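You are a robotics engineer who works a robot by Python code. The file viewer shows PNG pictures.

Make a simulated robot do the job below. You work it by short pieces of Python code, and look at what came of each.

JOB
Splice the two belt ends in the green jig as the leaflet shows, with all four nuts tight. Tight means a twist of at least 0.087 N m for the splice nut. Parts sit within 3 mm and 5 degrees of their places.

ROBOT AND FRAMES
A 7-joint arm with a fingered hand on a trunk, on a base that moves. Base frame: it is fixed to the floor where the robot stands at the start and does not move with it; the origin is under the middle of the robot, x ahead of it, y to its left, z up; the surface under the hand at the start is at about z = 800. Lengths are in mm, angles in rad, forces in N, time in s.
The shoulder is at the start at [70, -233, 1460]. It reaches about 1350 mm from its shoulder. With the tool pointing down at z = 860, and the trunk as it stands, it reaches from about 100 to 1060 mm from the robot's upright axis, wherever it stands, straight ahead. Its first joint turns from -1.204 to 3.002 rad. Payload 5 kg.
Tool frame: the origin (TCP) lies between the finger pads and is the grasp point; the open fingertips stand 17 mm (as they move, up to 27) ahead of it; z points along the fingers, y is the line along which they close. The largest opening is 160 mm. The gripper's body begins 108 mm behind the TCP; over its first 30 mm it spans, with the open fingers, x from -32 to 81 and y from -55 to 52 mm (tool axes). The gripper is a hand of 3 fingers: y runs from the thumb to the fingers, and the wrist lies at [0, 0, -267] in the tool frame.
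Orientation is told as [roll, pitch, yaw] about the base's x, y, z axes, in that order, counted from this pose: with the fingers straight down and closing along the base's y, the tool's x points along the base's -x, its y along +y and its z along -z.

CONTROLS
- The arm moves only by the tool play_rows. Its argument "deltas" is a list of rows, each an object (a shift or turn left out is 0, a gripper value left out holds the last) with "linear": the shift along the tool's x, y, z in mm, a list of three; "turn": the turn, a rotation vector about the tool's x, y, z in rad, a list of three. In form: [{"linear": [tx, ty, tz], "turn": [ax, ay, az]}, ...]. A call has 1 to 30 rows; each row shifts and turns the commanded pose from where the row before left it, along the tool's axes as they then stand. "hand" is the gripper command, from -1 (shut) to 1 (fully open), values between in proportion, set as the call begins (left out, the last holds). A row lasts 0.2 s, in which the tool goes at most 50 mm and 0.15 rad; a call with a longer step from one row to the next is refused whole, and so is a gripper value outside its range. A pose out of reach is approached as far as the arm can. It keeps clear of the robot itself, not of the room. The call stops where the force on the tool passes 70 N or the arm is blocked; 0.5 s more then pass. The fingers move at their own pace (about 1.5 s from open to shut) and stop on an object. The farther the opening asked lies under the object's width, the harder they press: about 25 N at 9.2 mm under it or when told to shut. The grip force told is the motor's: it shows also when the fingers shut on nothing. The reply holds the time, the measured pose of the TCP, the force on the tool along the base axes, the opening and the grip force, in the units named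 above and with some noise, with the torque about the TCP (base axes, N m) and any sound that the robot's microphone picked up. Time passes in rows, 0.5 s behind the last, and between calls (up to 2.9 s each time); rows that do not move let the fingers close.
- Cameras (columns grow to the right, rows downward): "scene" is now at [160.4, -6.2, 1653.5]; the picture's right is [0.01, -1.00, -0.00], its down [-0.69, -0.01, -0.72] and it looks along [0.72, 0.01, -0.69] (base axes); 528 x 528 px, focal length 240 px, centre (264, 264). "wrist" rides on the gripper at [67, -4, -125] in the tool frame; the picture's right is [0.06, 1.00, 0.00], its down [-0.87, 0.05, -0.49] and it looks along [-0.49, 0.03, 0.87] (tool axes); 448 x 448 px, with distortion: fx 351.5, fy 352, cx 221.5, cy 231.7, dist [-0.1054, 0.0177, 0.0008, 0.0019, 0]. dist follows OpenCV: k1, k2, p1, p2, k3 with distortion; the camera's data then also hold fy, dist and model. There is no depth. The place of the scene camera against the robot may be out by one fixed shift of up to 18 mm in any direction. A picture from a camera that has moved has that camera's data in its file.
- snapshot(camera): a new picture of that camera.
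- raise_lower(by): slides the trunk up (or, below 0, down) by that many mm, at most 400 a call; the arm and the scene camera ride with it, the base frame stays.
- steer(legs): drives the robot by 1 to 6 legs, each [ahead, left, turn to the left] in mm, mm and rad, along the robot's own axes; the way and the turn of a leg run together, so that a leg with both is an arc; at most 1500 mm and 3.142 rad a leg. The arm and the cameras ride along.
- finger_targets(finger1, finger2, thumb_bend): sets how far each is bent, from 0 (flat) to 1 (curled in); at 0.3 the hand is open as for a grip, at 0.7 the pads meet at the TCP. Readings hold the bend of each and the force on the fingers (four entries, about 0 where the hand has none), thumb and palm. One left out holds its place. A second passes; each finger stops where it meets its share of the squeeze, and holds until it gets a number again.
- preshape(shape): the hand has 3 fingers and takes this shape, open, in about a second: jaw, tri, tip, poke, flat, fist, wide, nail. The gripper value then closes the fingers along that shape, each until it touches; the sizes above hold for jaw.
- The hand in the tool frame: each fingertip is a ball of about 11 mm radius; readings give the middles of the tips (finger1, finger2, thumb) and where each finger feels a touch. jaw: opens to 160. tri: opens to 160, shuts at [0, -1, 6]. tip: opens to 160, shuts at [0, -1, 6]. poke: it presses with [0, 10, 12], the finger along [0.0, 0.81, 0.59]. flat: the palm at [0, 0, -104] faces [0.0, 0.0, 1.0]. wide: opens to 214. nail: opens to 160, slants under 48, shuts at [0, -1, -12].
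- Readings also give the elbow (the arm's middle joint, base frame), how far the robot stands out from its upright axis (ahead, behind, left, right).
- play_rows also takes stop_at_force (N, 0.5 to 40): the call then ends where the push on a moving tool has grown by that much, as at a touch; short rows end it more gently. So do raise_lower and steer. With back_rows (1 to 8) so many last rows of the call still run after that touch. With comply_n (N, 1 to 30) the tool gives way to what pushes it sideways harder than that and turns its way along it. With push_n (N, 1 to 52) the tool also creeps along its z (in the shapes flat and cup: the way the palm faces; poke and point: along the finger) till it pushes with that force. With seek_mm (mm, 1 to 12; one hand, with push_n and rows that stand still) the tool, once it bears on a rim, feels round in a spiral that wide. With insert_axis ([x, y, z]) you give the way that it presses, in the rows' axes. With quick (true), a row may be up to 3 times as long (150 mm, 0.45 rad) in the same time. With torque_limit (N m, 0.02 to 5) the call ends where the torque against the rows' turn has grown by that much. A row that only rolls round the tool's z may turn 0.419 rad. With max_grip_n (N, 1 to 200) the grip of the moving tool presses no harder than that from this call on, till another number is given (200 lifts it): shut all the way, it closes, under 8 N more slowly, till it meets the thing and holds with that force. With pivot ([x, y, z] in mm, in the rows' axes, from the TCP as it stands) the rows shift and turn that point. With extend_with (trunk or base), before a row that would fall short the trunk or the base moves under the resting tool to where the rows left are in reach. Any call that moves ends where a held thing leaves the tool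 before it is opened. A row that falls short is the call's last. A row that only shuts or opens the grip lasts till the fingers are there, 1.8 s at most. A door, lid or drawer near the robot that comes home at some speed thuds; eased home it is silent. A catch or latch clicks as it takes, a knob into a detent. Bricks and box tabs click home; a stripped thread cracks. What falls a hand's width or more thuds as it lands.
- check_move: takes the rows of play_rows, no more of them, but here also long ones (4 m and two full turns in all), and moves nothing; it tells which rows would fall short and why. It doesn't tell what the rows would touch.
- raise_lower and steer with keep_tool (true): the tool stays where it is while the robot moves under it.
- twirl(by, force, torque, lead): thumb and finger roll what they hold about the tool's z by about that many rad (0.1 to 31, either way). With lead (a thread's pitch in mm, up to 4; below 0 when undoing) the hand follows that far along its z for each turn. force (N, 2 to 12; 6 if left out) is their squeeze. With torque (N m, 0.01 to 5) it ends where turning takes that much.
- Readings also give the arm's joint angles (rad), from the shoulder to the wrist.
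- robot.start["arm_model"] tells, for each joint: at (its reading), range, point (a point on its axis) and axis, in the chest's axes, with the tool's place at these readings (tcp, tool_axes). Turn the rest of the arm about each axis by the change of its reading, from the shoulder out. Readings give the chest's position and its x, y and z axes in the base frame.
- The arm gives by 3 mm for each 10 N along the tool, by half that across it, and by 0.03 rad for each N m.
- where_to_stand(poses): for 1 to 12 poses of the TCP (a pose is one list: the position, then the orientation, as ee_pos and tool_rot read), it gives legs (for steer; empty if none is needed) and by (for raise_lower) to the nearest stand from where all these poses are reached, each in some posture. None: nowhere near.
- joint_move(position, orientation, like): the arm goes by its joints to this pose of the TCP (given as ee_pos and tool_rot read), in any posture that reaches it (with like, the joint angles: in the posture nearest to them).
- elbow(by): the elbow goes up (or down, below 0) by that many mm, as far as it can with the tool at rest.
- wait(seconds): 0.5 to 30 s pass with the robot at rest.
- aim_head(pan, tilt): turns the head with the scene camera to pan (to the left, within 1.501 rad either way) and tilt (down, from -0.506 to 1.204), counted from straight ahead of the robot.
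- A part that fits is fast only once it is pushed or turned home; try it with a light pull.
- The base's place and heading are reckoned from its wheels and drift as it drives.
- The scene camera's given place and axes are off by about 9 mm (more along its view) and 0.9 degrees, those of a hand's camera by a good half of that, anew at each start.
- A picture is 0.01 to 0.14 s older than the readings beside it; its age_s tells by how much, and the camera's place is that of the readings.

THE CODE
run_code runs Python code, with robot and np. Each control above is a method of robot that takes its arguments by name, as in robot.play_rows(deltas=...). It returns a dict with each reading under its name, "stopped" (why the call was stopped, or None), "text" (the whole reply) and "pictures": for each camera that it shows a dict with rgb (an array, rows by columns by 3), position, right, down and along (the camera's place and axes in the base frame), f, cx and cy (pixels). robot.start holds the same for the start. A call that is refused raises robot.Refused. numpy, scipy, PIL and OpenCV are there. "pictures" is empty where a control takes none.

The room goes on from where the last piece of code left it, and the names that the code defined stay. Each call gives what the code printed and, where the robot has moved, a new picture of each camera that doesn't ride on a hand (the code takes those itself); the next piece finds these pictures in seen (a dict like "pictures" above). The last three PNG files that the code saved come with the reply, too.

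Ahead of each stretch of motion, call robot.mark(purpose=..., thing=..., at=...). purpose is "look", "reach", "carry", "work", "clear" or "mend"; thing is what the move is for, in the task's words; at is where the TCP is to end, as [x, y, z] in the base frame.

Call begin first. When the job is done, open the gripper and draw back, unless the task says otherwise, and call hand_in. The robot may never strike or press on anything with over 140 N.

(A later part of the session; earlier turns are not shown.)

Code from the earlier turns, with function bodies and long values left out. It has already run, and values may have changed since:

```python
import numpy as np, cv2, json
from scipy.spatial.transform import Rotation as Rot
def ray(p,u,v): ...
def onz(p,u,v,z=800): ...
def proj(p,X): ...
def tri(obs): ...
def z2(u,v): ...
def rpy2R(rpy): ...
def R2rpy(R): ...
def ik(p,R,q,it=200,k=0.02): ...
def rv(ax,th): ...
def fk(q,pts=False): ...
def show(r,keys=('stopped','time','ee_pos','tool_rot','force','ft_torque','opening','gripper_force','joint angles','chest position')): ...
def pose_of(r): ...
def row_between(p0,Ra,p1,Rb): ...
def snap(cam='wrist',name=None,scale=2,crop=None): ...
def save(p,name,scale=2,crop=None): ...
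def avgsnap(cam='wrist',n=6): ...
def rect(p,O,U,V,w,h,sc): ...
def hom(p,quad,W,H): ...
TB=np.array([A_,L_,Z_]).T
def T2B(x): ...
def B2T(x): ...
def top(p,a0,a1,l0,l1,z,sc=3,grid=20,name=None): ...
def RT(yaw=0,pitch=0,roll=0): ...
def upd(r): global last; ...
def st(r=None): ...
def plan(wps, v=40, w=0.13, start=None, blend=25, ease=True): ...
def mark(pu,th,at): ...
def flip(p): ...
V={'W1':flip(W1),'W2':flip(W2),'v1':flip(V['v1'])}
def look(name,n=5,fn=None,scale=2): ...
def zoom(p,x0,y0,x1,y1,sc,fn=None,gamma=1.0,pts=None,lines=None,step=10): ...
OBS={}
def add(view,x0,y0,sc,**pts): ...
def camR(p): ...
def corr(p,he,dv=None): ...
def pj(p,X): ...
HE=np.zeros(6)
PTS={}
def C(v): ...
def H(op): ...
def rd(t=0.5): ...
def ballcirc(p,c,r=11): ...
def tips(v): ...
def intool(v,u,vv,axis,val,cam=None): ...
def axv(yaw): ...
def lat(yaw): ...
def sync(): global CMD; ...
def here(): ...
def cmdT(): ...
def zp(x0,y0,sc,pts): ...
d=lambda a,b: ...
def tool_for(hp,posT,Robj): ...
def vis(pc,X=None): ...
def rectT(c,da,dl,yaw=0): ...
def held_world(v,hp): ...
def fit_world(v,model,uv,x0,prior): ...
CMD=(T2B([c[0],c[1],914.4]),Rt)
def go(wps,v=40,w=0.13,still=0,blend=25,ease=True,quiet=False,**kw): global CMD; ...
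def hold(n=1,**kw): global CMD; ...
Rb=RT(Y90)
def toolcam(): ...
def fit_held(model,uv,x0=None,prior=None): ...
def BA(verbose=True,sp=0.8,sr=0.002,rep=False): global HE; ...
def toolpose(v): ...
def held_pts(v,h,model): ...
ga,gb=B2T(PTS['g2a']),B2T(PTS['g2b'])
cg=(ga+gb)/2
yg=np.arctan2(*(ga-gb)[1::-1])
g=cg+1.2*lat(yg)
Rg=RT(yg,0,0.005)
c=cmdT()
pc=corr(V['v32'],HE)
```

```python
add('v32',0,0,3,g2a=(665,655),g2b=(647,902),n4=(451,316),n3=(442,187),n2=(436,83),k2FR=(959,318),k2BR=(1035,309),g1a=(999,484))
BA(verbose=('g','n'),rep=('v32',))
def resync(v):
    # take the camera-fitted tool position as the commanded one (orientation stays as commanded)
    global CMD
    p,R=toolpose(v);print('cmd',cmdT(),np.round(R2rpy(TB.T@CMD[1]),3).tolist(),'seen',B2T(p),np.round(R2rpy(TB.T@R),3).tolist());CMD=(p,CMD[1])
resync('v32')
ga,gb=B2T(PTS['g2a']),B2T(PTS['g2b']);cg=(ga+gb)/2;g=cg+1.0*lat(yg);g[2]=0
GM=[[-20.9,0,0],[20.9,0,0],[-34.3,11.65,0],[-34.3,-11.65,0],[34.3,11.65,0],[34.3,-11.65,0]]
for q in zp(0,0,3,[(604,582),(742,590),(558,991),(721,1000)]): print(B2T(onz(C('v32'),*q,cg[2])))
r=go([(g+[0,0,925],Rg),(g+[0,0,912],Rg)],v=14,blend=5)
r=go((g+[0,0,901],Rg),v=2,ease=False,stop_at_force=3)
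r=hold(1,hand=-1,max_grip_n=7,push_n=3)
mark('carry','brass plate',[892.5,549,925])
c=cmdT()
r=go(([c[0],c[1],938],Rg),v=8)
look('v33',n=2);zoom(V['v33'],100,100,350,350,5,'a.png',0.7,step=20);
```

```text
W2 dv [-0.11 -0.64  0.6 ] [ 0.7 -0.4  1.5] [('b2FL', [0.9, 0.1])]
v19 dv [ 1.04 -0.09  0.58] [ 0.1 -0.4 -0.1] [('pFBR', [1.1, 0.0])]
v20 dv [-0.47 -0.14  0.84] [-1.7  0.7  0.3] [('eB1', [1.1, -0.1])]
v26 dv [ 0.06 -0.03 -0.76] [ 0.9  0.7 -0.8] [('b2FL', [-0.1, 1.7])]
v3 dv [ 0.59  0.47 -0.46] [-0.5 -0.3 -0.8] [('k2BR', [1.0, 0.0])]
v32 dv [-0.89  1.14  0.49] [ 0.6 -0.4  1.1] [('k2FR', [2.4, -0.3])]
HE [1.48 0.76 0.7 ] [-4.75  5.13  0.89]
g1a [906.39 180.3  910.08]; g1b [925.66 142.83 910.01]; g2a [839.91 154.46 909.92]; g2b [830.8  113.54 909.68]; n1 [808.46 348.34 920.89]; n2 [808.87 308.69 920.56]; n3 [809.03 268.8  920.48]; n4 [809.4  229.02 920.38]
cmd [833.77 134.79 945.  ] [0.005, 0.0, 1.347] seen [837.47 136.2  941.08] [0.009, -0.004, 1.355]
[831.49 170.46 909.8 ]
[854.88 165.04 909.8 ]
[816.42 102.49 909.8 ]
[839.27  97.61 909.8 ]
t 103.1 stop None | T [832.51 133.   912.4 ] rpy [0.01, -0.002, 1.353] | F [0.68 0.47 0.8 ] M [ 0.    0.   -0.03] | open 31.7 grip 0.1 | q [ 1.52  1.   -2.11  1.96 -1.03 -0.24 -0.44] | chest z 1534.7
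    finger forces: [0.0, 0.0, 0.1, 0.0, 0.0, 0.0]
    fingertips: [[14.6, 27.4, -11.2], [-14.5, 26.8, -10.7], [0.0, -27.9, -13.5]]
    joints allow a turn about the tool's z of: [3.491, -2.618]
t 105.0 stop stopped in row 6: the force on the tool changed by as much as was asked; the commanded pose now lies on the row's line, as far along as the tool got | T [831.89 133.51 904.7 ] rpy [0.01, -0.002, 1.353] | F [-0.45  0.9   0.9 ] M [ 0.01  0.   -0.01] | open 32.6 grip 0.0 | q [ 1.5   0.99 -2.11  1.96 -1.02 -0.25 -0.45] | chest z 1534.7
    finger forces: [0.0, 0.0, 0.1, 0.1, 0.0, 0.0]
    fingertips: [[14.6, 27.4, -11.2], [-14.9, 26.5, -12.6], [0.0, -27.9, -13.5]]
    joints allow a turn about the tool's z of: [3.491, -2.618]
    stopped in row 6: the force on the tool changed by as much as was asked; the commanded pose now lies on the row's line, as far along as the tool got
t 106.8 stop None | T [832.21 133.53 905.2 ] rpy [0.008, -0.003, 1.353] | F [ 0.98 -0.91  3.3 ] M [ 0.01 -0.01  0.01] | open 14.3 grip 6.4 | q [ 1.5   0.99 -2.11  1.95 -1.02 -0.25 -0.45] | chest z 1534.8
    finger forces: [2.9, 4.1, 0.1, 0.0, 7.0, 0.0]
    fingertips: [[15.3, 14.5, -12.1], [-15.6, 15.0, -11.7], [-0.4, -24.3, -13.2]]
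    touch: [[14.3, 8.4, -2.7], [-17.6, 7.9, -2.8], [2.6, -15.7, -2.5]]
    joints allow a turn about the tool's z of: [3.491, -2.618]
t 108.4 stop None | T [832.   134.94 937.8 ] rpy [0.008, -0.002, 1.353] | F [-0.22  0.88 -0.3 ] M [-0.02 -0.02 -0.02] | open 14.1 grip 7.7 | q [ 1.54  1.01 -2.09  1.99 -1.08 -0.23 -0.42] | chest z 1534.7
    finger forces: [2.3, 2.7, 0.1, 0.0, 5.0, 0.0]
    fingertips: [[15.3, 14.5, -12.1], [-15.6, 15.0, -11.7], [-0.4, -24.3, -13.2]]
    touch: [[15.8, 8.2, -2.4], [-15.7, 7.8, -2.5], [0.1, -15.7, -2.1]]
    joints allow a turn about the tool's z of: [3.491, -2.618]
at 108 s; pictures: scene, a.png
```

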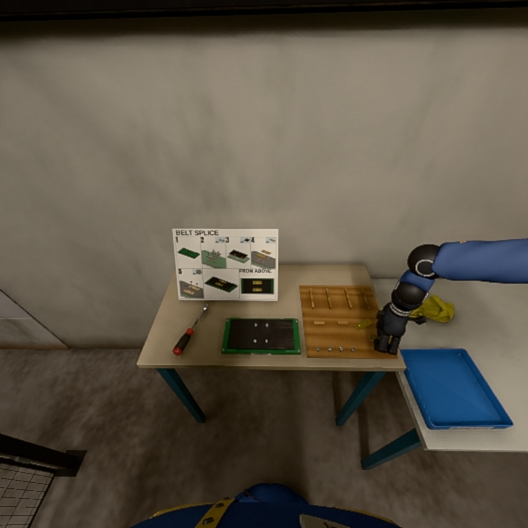

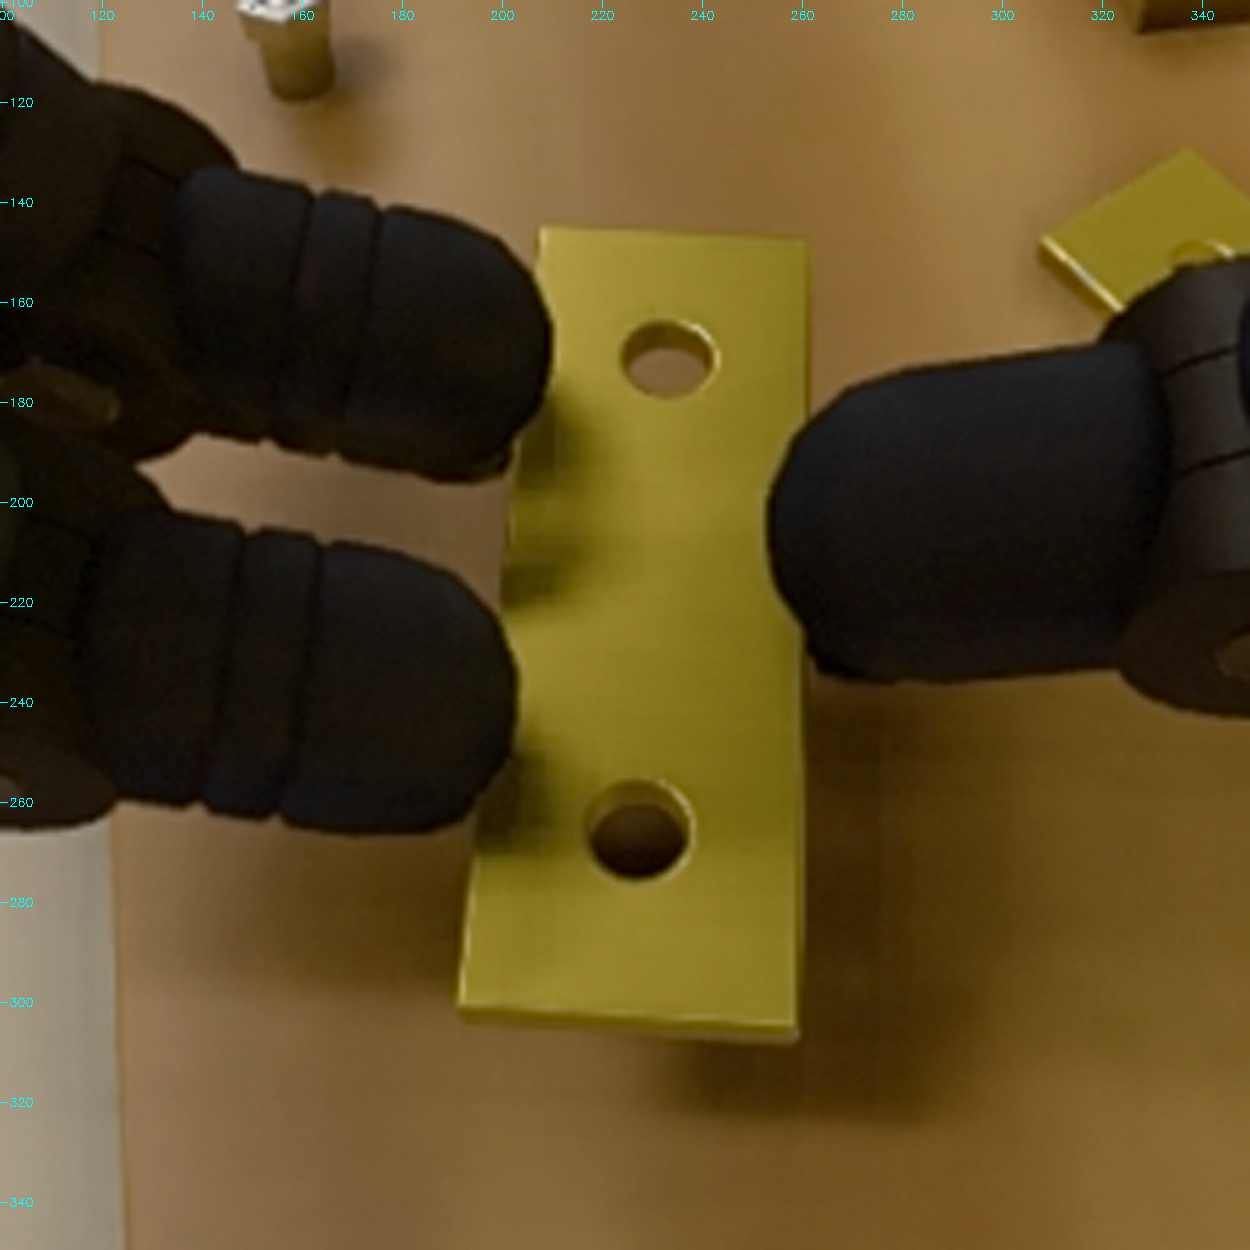

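```python
GM=[[-20.95,0,0],[20.95,0,0],[-34.6,11.75,0],[-34.6,-11.75,0],[34.6,11.75,0],[34.6,-11.75,0]]
hg=fit_held(GM,zp(100,100,5,[(669,357),(639,829),(540,227),(809,239),(457,1006),(798,1028)]))
CMD=(CMD[0],RT(1.353,-0.002,0.008))
SBc=(B2T(PTS['SBL'])+B2T(PTS['SBR']))/2;dS=B2T(PTS['SBL'])-B2T(PTS['SBR']);ySB=np.arctan2(dS[1],dS[0])
tp,Rt=tool_for(hg,SBc+[0,0,10],RT(ySB));print(tp,R2rpy(TB.T@Rt))
Rt=RT(R2rpy(TB.T@Rt)[2]);tp=B2T(T2B(SBc+[0,0,10])-Rt@hg[:3])
r=go([([838,175,965],RT(1.38)),(tp+[0,-30,22],Rt),(tp,Rt)],v=35,blend=15,still=1)
look('v34',n=3);pc=corr(V['v34'],HE);zoom(V['v34'],0,80,330,380,4,'a.png',0.7,pts=vis(pc),step=20);
```

```text
held [-0.37 -3.59 -4.16] [0.0023, 0.0024, 0.0007] res [-0.28  0.21 -0.03  0.24  0.26 -0.22  0.04  0.01 -0.14  0.08  0.16 -0.32]
[890.37 548.83 943.4 ] [ 0.   -0.    1.57]
t 111.6 stop None | T [888.58 550.09 942.6 ] rpy [0.0, 0.003, 1.558] | F [-0.39  0.18  0.  ] M [0.   0.02 0.01] | open 13.4 grip 7.0 | q [ 1.49  0.28 -1.96  1.78 -1.18 -0.17 -0.07] | chest z 1531.2
    finger forces: [3.0, 3.0, 0.1, 0.1, 5.9, 0.0]
    fingertips: [[15.3, 14.5, -12.1], [-15.6, 15.0, -11.7], [-0.4, -24.3, -13.2]]
    touch: [[16.0, 8.3, -2.4], [-16.2, 8.3, -2.4], [0.4, -15.4, -2.4]]
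    joints allow a turn about the tool's z of: [3.142, -3.142]
at 112 s; pictures: scene, a.png
```

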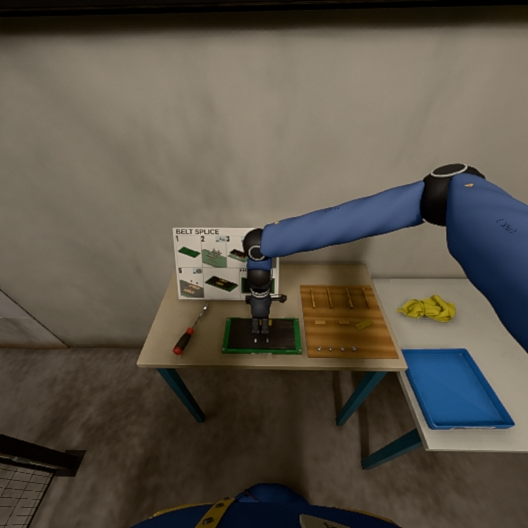

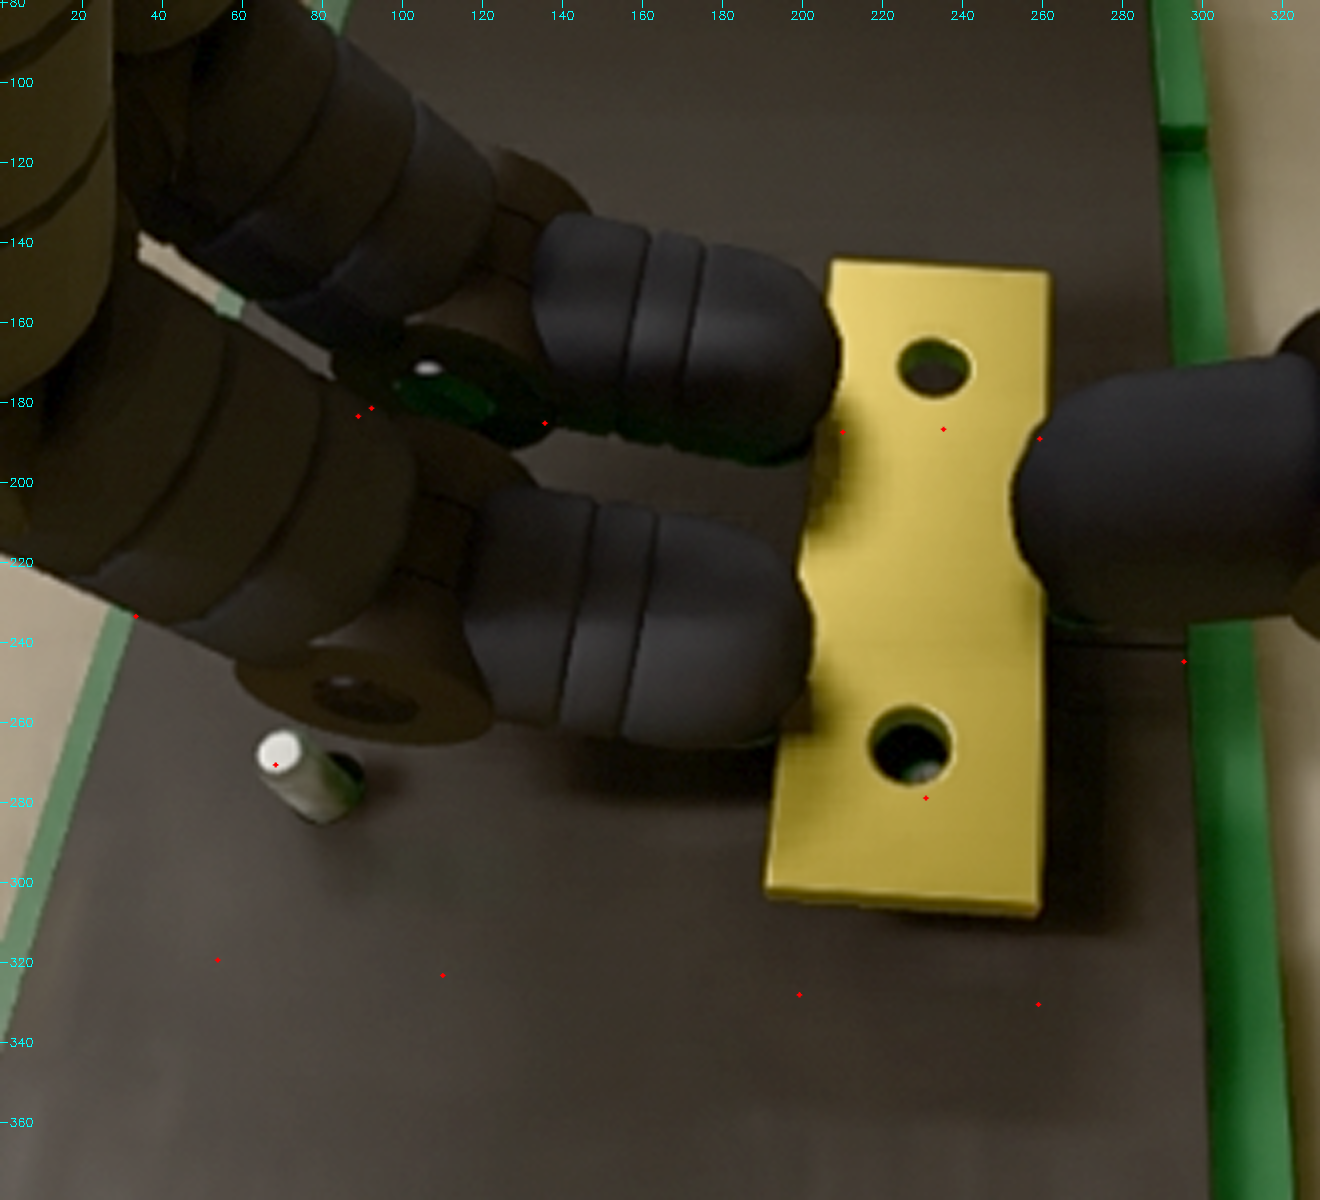

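```python
zoom(V['v34'],0,0,448,448,3,'a.png',0.6,pts=vis(pc),step=20);zoom(V['v34'],205,245,255,295,16,'b.png',0.6);
```

```text
at 112 s; pictures: a.png, b.png
```

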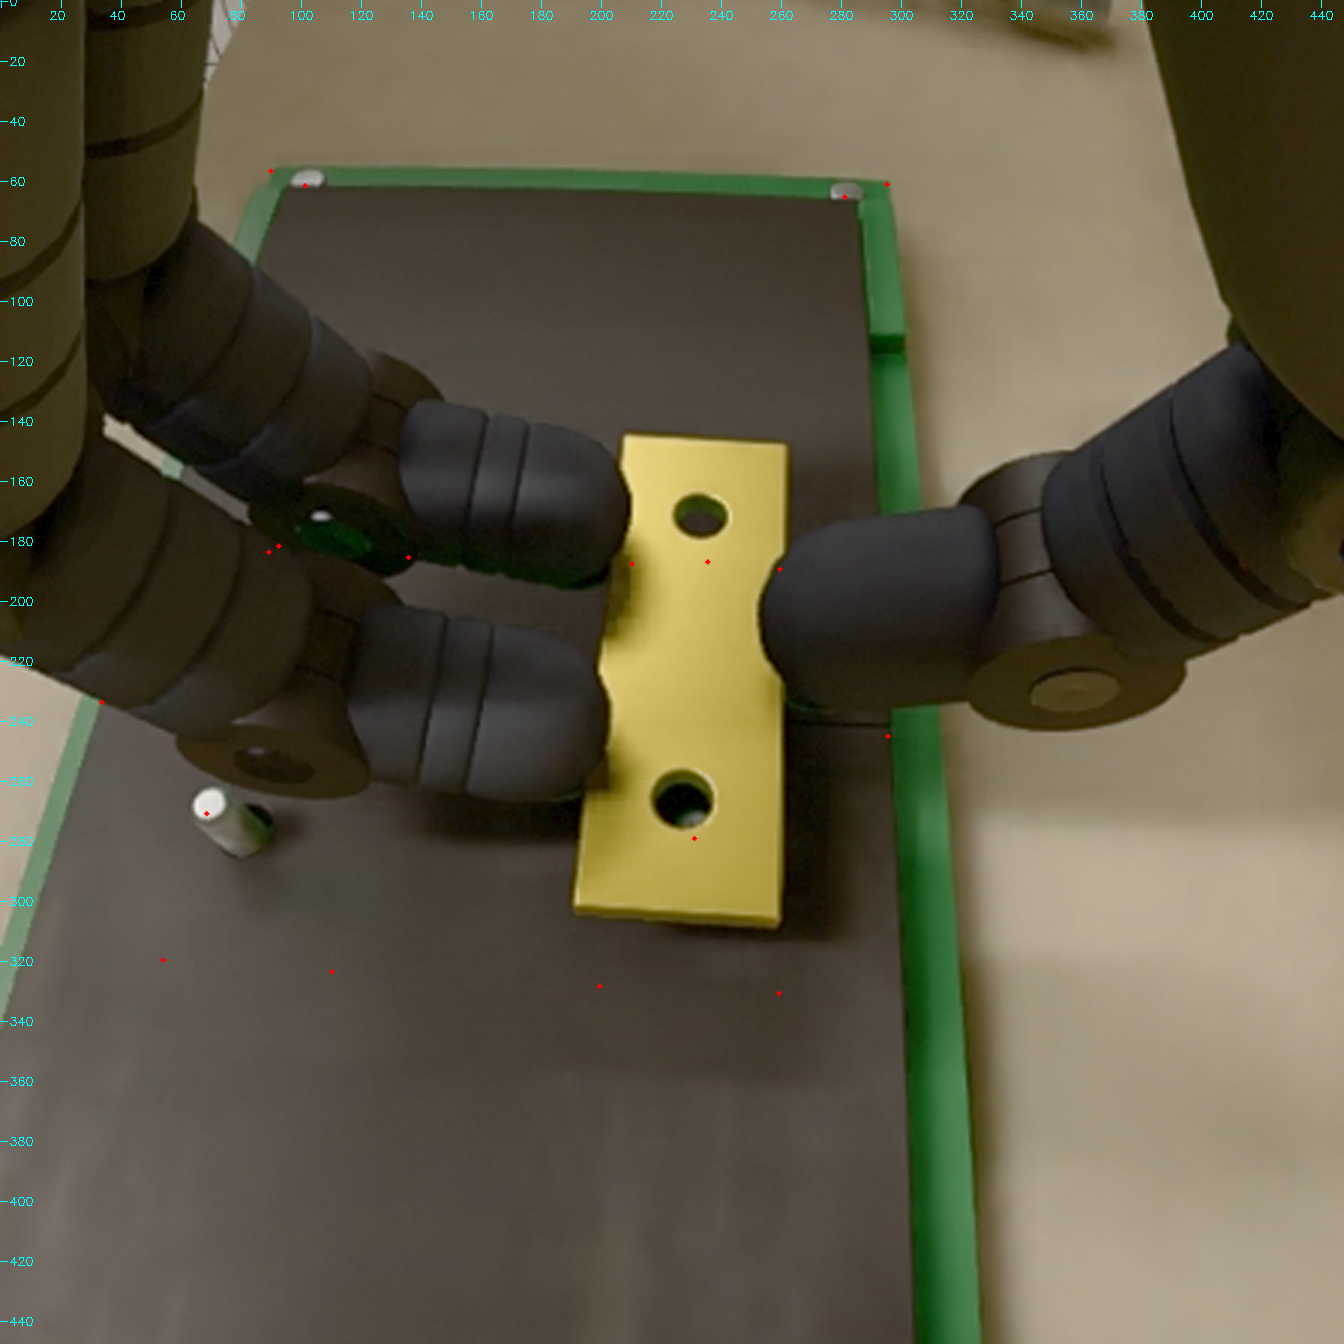

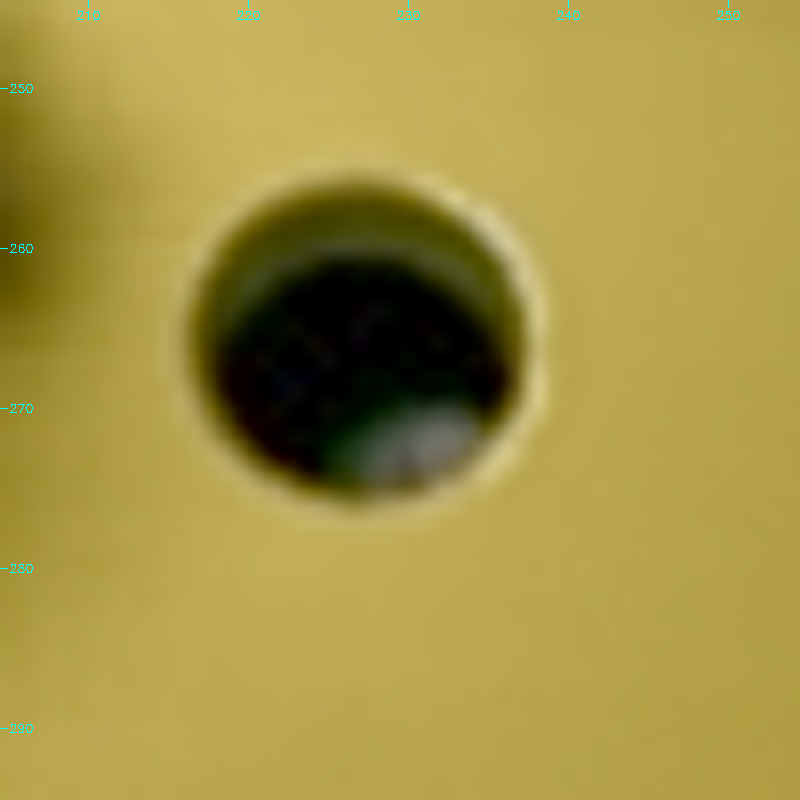

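```python
add('v31',0,0,3,B1B=(1149,1086),B1F=(159,1029))
add('v34',0,0,3,SFR=(208,804),sFL=(308,179),sBL=(847,192),jFL=(274,167),jBL=(889,180),B1B=(890,728))
OBS[('v34','SBR')]=np.array([231.8,275.8])
BA(verbose=('S',),rep=('v34',))
hg=fit_held(GM,zp(0,80,4,[(935,367),(910,745),(832,258),(1052,271),(764,887),(1041,905)]))
hp_=held_pts('v34',hg,GM);print(hp_[:2]);tpv=toolpose('v34');print(B2T(tpv[0]),R2rpy(TB.T@tpv[1])*1000,cmdT())
```

```text
W2 dv [-0.13 -0.64  0.64] [ 0.8 -0.4  1.4] [('b2FL', [0.9, 0.1])]
v19 dv [ 1.05 -0.02  0.6 ] [ 0.2 -0.4 -0.1] [('pFBR', [1.1, 0.0])]
v20 dv [-0.46 -0.08  0.88] [-1.7  0.7  0.2] [('eB1', [1.1, -0.1])]
v26 dv [ 0.08 -0.02 -0.76] [ 0.9  0.7 -0.8] [('b2FL', [-0.1, 1.7])]
v3 dv [ 0.59  0.47 -0.46] [-0.5 -0.3 -0.8] [('k2BR', [1.0, 0.0])]
v32 dv [-0.88  1.14  0.49] [ 0.6 -0.4  1.1] [('k2FR', [2.4, -0.3])]
v34 dv [-0.12 -1.04 -0.58] [0.6 0.4 1.5] []
HE [1.47 0.78 0.69] [-4.7   5.1   0.86]
SBL [894.12 570.37 937.45]; SBR [893.86 528.12 937.7 ]; SFL [830.19 569.93 937.84]; SFR [830.12 527.88 937.71]
held [ 0.31 -3.69 -5.39] [-0.0096, 0.0096, 0.0029] res [ 0.1  -0.38  0.36  0.13  0.44  0.13 -0.59  0.04 -0.24  0.06 -0.08 -0.  ]
[[892.66 570.01 947.6 ]
 [892.11 528.12 948.16]]
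[888.69 549.39 942.49] [  -0.11    3.82 1560.38] [890.38 548.82 943.39]
at 112 s; pictures: none, as the robot has not moved
```

```python
c=cmdT()+[1.6,0.2,0];Rt=CMD[1]@Rot.from_rotvec([0,0,-0.006]).as_matrix();print(R2rpy(TB.T@CMD[1]),R2rpy(TB.T@Rt)*1000)
r=go([([c[0],c[1],941],Rt),([c[0],c[1],922],Rt)],v=2,blend=0.5,ease=False,stop_at_force=2.5)
look('v35',n=3);zoom(V['v35'],0,80,330,380,4,'a.png',0.7,step=20);
```

```text
[0.   0.   1.57] [   0.      0.   1571.82]
t 114.2 stop stopped in row 10: the force on the tool changed by as much as was asked; the commanded pose now lies on the row's line, as far along as the tool got | T [890.19 547.81 925.  ] rpy [-0.001, -0.001, 1.569] | F [-0.69 -0.15  0.6 ] M [ 0.05 -0.02 -0.01] | open 13.4 grip 7.2 | q [ 1.47  0.27 -1.97  1.75 -1.17 -0.18 -0.1 ] | chest z 1531.2
    finger forces: [3.5, 3.2, 0.0, 0.0, 6.3, 0.1]
    fingertips: [[15.3, 14.5, -12.1], [-15.6, 15.0, -11.7], [-0.4, -24.3, -13.2]]
    touch: [[16.0, 8.2, -2.6], [-16.6, 7.6, -1.8], [0.3, -15.7, -2.1]]
    joints allow a turn about the tool's z of: [3.142, -3.142]
    stopped in row 10: the force on the tool changed by as much as was asked; the commanded pose now lies on the row's line, as far along as the tool got
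at 114 s; pictures: scene, a.png
```

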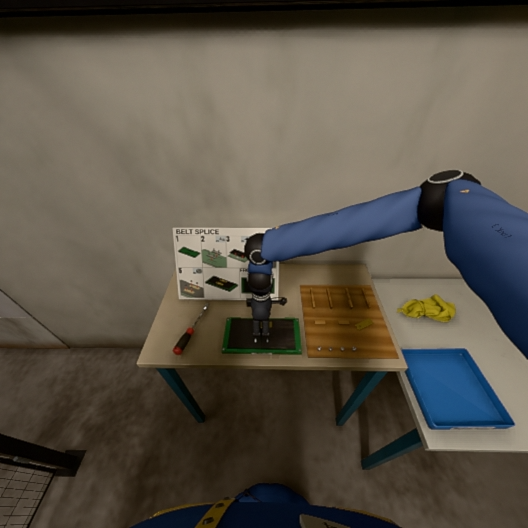

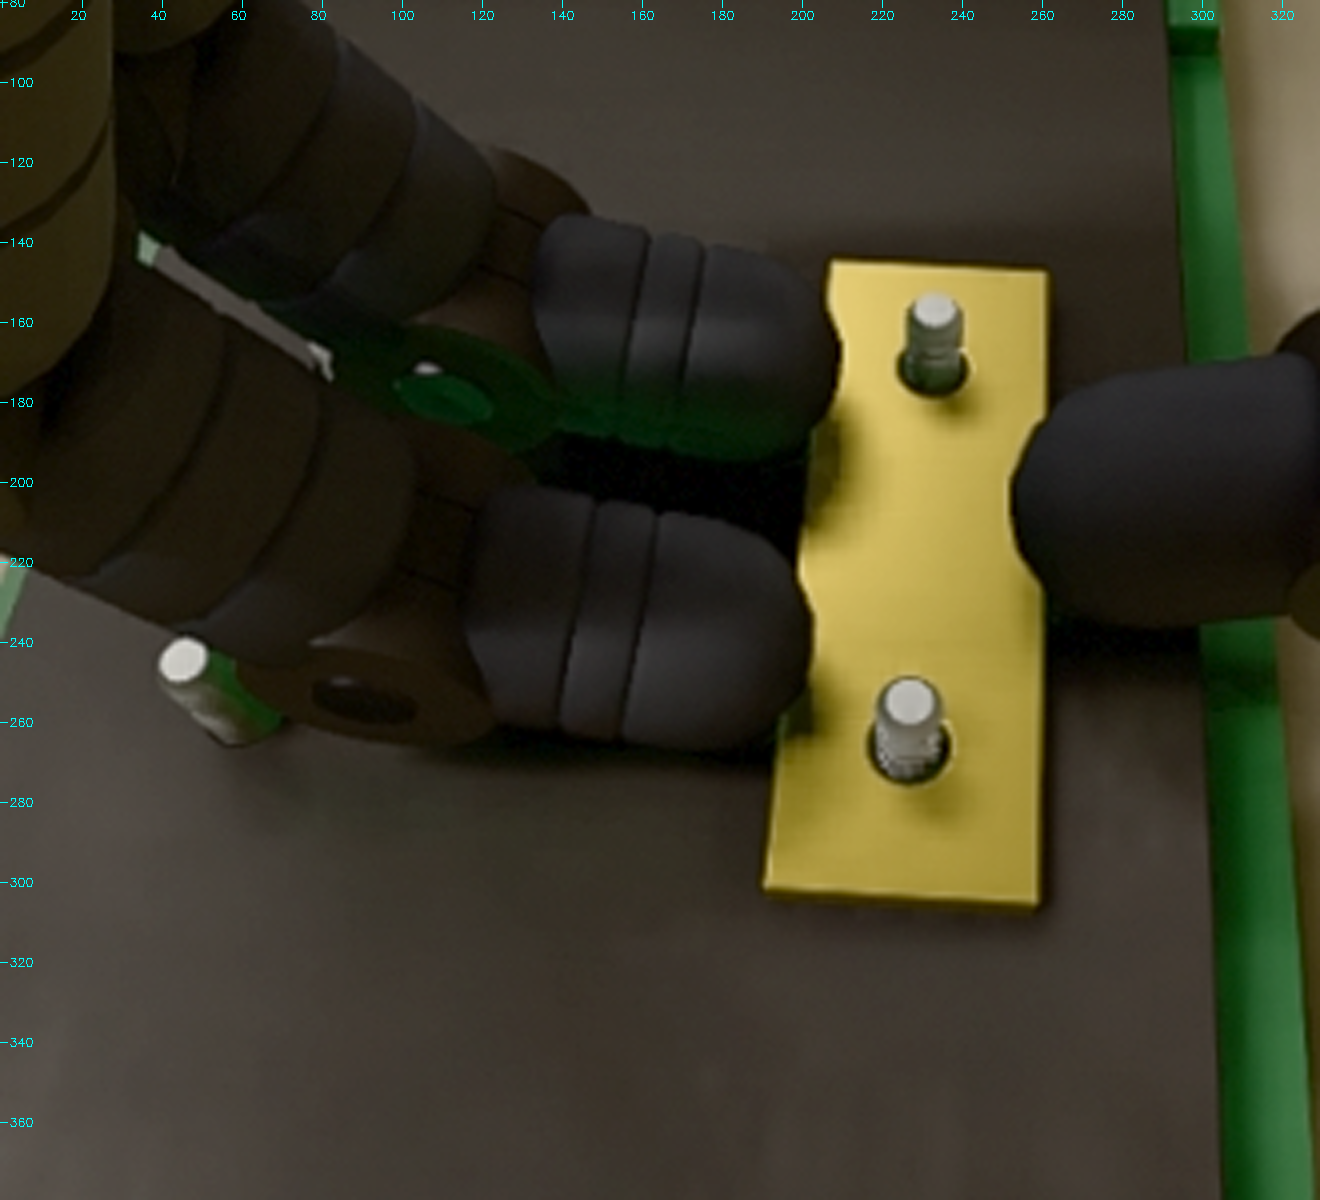

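```python
mark('clear','brass plate',[895,549,970])
c=cmdT()
r=go([(c+[3.2,0,0.5],Rt)],v=2,ease=False,still=3,hand=H(24))
look('v36',n=3);zoom(V['v36'],0,80,330,380,4,'a.png',0.7,step=20)
ga,gb=B2T(PTS['g1a']),B2T(PTS['g1b']);cg=(ga+gb)/2;yg=np.arctan2(*(ga-gb)[1::-1]);print(cg,yg)
g=cg+1.0*lat(yg);g[2]=0;Rg=RT(yg,0,0.005)
c=cmdT()
r=go([(c+[0,0,30],Rt)],v=20,ease=False,quiet=True)
mark('reach','brass plate',g+[0,0,906])
r=go([(c+[0,-25,48],Rt),(g+[0,30,972],Rg),(g+[0,0,938],Rg)],v=42,hand=H(32),still=1)
look('v37');pc=corr(V['v37'],HE);zoom(V['v37'],0,0,448,448,3,'b.png',0.7,pts=vis(pc),step=20);
```

```text
t 115.4 stop None | T [895.7  548.49 924.6 ] rpy [0.001, -0.001, 1.569] | F [ 1.19  0.24 -0.5 ] M [ 0.02 -0.02  0.01] | open 23.3 grip 0.0 | q [ 1.47  0.27 -1.97  1.74 -1.17 -0.18 -0.11] | chest z 1531.2
    mean force: [-0.12, -0.23, 0.07]
    finger forces: [0.0, 0.0, 0.1, 0.0, 0.0, 0.0]
    fingertips: [[14.5, 22.1, -10.7], [-15.3, 22.3, -10.7], [-0.1, -24.9, -12.5]]
    joints allow a turn about the tool's z of: [3.142, -3.142]
[916.03 161.57 910.02] 2.045927023860113
t 119.0 stop None | T [912.95 159.75 939.9 ] rpy [0.002, 0.003, 2.041] | F [ 0.33 -0.3   0.7 ] M [0.01 0.01 0.  ] | open 28.9 grip 0.0 | q [ 1.6   0.87 -2.13  1.85 -1.05 -0.13 -1.1 ] | chest z 1527.8
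    finger forces: [0.0, 0.0, 0.0, 0.0, 0.1, 0.1]
    fingertips: [[14.6, 25.5, -11.1], [-15.0, 25.9, -11.1], [-0.2, -28.2, -13.1]]
    joints allow a turn about the tool's z of: [4.189, -1.92]
at 119 s; pictures: scene, a.png, b.png
```

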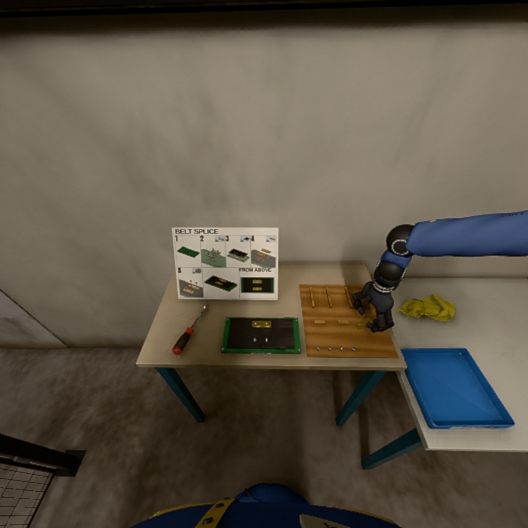

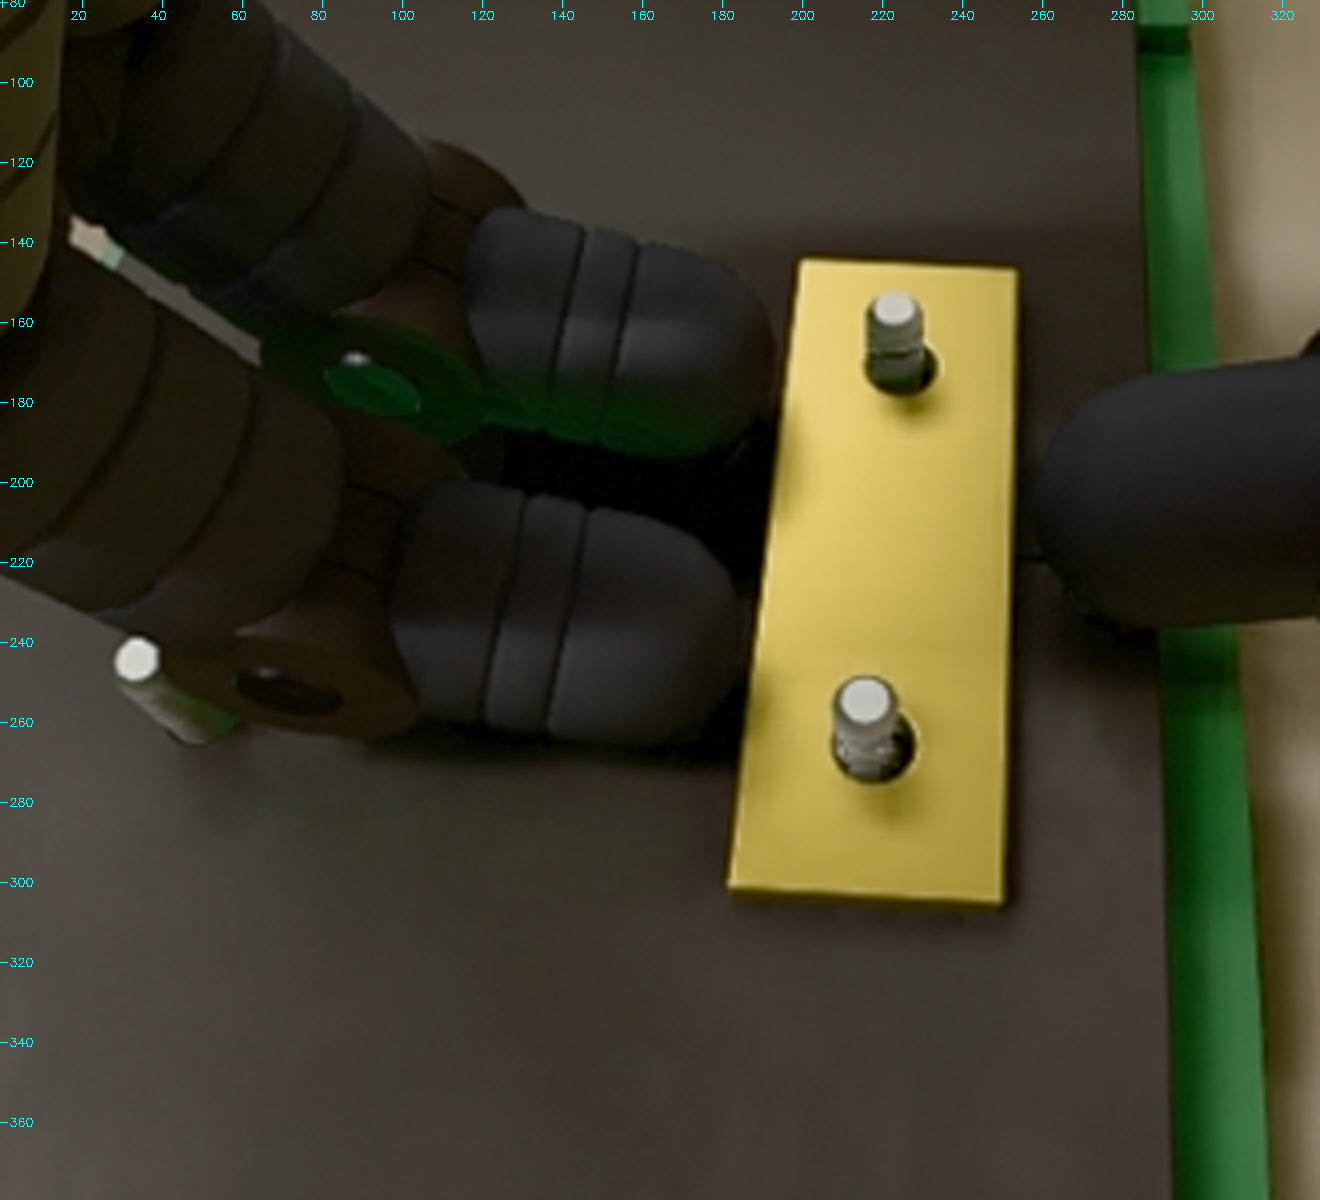

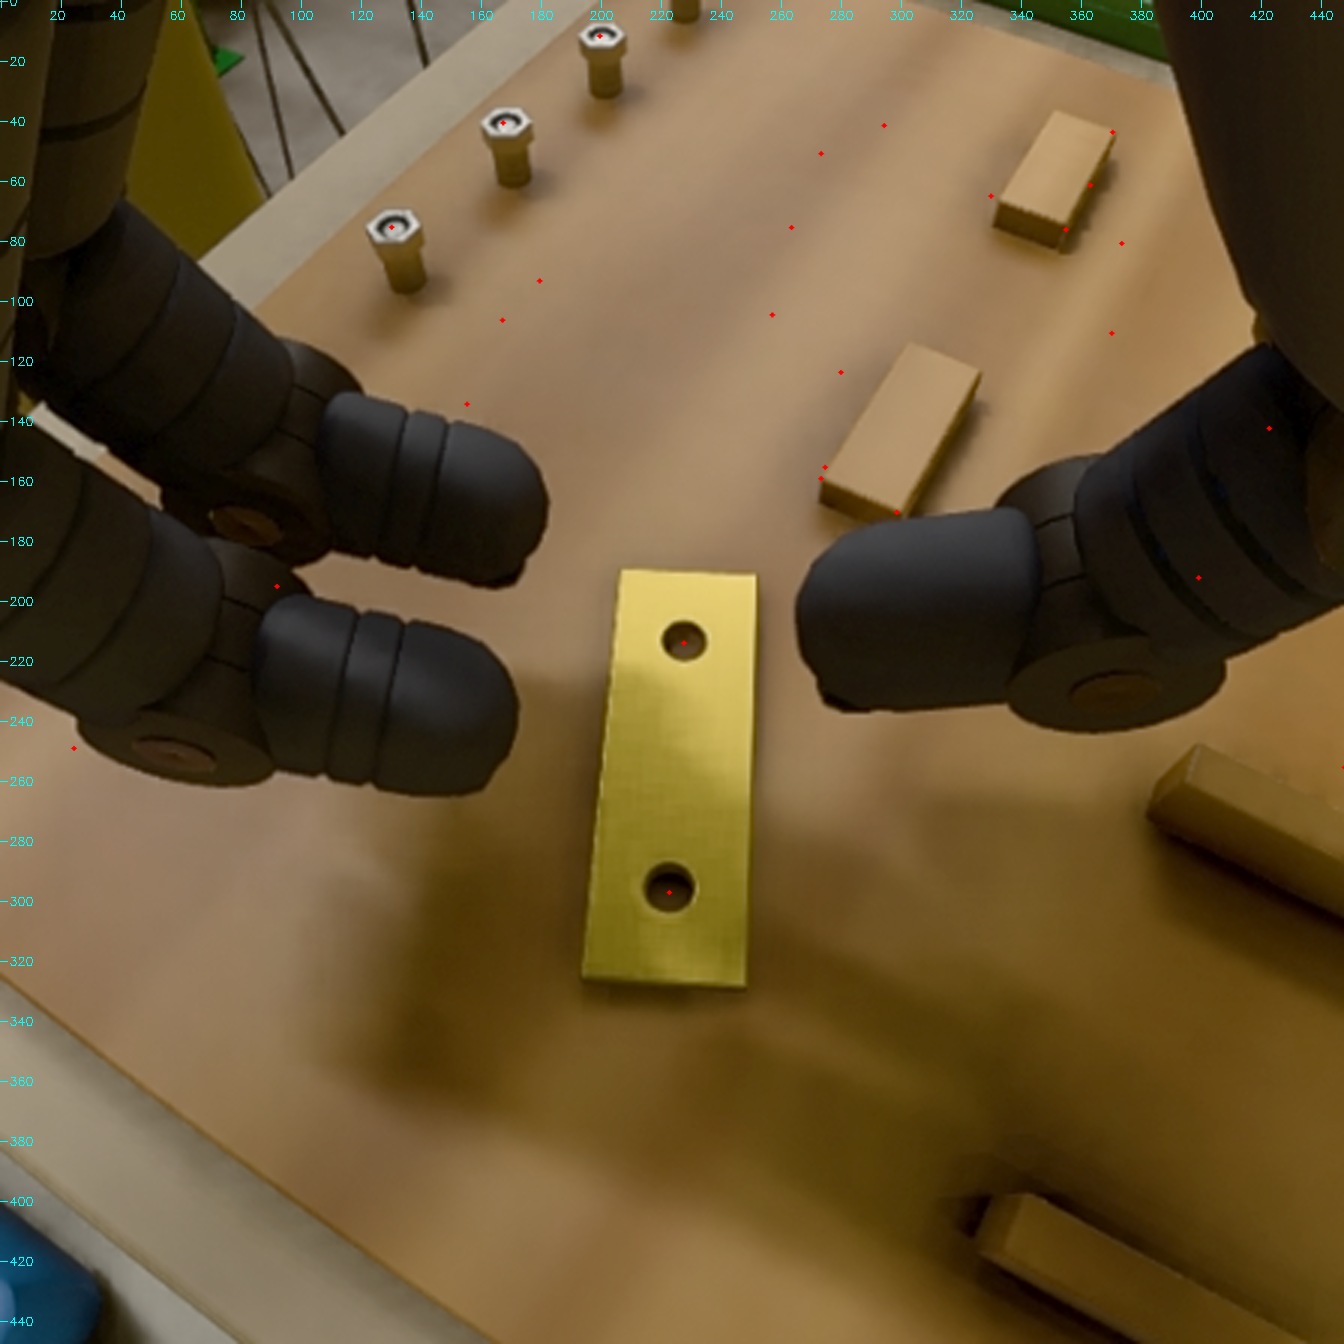

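```python
add('v37',0,0,3,g1a=(684,640),g1b=(669,887),n4=(394,226),n3=(507,123),n2=(602,36),k2FR=(822,481),k1BL=(1116,134),k1BR=(1066,225))
BA(verbose=('g','n'),rep=('v37',));resync('v37')
ga,gb=B2T(PTS['g1a']),B2T(PTS['g1b']);cg=(ga+gb)/2;g=cg+1.0*lat(yg);g[2]=0
for q in zp(0,0,3,[(1198,745),(1190,786)]):
    X=B2T(onz(C('v37'),*q,922));print(X,(X-cg)@axv(yg),(X-cg)@lat(yg))
for q in zp(0,0,3,[(1150,815)]):
    X=B2T(onz(C('v37'),*q,906));print(X,(X-cg)@axv(yg),(X-cg)@lat(yg))
```

```text
W2 dv [-0.1  -0.66  0.6 ] [ 0.9 -0.5  1.1] [('b2FL', [0.9, 0.1])]
v19 dv [ 1.04 -0.03  0.61] [ 0.2 -0.4 -0.1] [('pFBR', [1.1, 0.0])]
v20 dv [-0.44 -0.07  0.89] [-1.7  0.7  0.2] [('eB1', [1.1, -0.1])]
v26 dv [ 0.01 -0.03 -0.82] [ 0.9  0.8 -1.1] [('b2FL', [-0.1, 1.7])]
v3 dv [ 0.55  0.48 -0.49] [-0.5 -0.5 -1. ] [('k2BR', [1.0, 0.1])]
v32 dv [-0.9   1.33  0.43] [ 0.4 -0.2  0.8] [('k2FR', [2.6, -0.0])]
v37 dv [ 0.09 -0.22  0.35] [ 0.  -0.1  2.9] []
HE [1.54 0.77 0.69] [-4.81  4.64  0.81]
g1a [906.19 180.37 910.29]; g1b [925.34 143.14 910.49]; g2a [839.86 154.51 909.99]; g2b [830.76 113.63 909.77]; n1 [808.45 348.38 920.81]; n2 [808.83 308.67 920.58]; n3 [809.02 268.85 920.4 ]; n4 [809.36 229.02 920.46]
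cmd [915.15 161.12 938.  ] [0.005, 0.0, 2.046] seen [913.7  161.88 939.72] [-0.0, 0.004, 2.043]
[984.83 198.37 922.  ] 0.9595763990117153 -78.16358609820551
[985.75 191.33 922.  ] -5.714345986654997 -75.76167749930607
[985.67 192.86 906.  ] -4.322421211811819 -76.38823141852947
at 119 s; pictures: none, as the robot has not moved
```

```python
r=go([(g+[0,0,926],Rg),(g+[0,0,911],Rg)],v=14,blend=5,quiet=True)
r=go((g+[0,0,901],Rg),v=2,ease=False,stop_at_force=3)
r=hold(1,hand=-1,max_grip_n=7,push_n=3)
mark('carry','brass plate',[828,549,925])
c=cmdT()
r=go(([c[0],c[1],938],Rg),v=8)
look('v38',n=2);zoom(V['v38'],100,100,350,350,5,'a.png',0.7,step=20);
```

```text
t 121.5 stop stopped in row 5: the force on the tool changed by as much as was asked; the commanded pose now lies on the row's line, as far along as the tool got | T [915.48 158.99 904.6 ] rpy [0.002, 0.003, 2.041] | F [-0.6  -0.12 -0.4 ] M [-0.01  0.03 -0.01] | open 29.3 grip 0.1 | q [ 1.56  0.85 -2.15  1.81 -1.   -0.15 -1.12] | chest z 1527.7
    finger forces: [0.1, 0.0, 0.0, 0.1, 0.0, 0.0]
    fingertips: [[14.8, 26.0, -11.0], [-15.0, 25.9, -11.1], [-0.2, -28.2, -13.1]]
    joints allow a turn about the tool's z of: [4.189, -1.92]
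    stopped in row 5: the force on the tool changed by as much as was asked; the commanded pose now lies on the row's line, as far along as the tool got
t 123.0 stop None | T [915.25 159.01 904.8 ] rpy [0.002, 0.003, 2.041] | F [-0.07 -0.67  2.5 ] M [0.03 0.04 0.01] | open 16.2 grip 7.2 | q [ 1.56  0.85 -2.15  1.81 -1.   -0.15 -1.12] | chest z 1528.2
    finger forces: [3.1, 4.4, 0.1, 0.0, 6.3, 0.0]
    fingertips: [[15.8, 18.1, -11.8], [-14.9, 17.7, -12.0], [0.0, -21.6, -12.4]]
    touch: [[15.7, 9.9, -3.1], [-15.6, 10.3, -3.3], [-0.8, -13.9, -1.4]]
    joints allow a turn about the tool's z of: [4.189, -1.92]
t 124.6 stop None | T [914.84 158.97 938.  ] rpy [0.002, 0.003, 2.041] | F [0.32 0.01 0.4 ] M [ 0.    0.02 -0.02] | open 15.8 grip 6.9 | q [ 1.6   0.87 -2.13  1.85 -1.04 -0.13 -1.1 ] | chest z 1528.2
    finger forces: [2.6, 3.0, 0.0, 0.0, 5.8, 0.0]
    fingertips: [[15.8, 18.1, -11.8], [-14.9, 17.7, -12.0], [-0.2, -20.6, -12.8]]
    touch: [[16.3, 10.4, -2.3], [-16.2, 11.1, -3.3], [0.0, -12.7, -1.6]]
    joints allow a turn about the tool's z of: [4.189, -1.92]
at 125 s; pictures: scene, a.png
```

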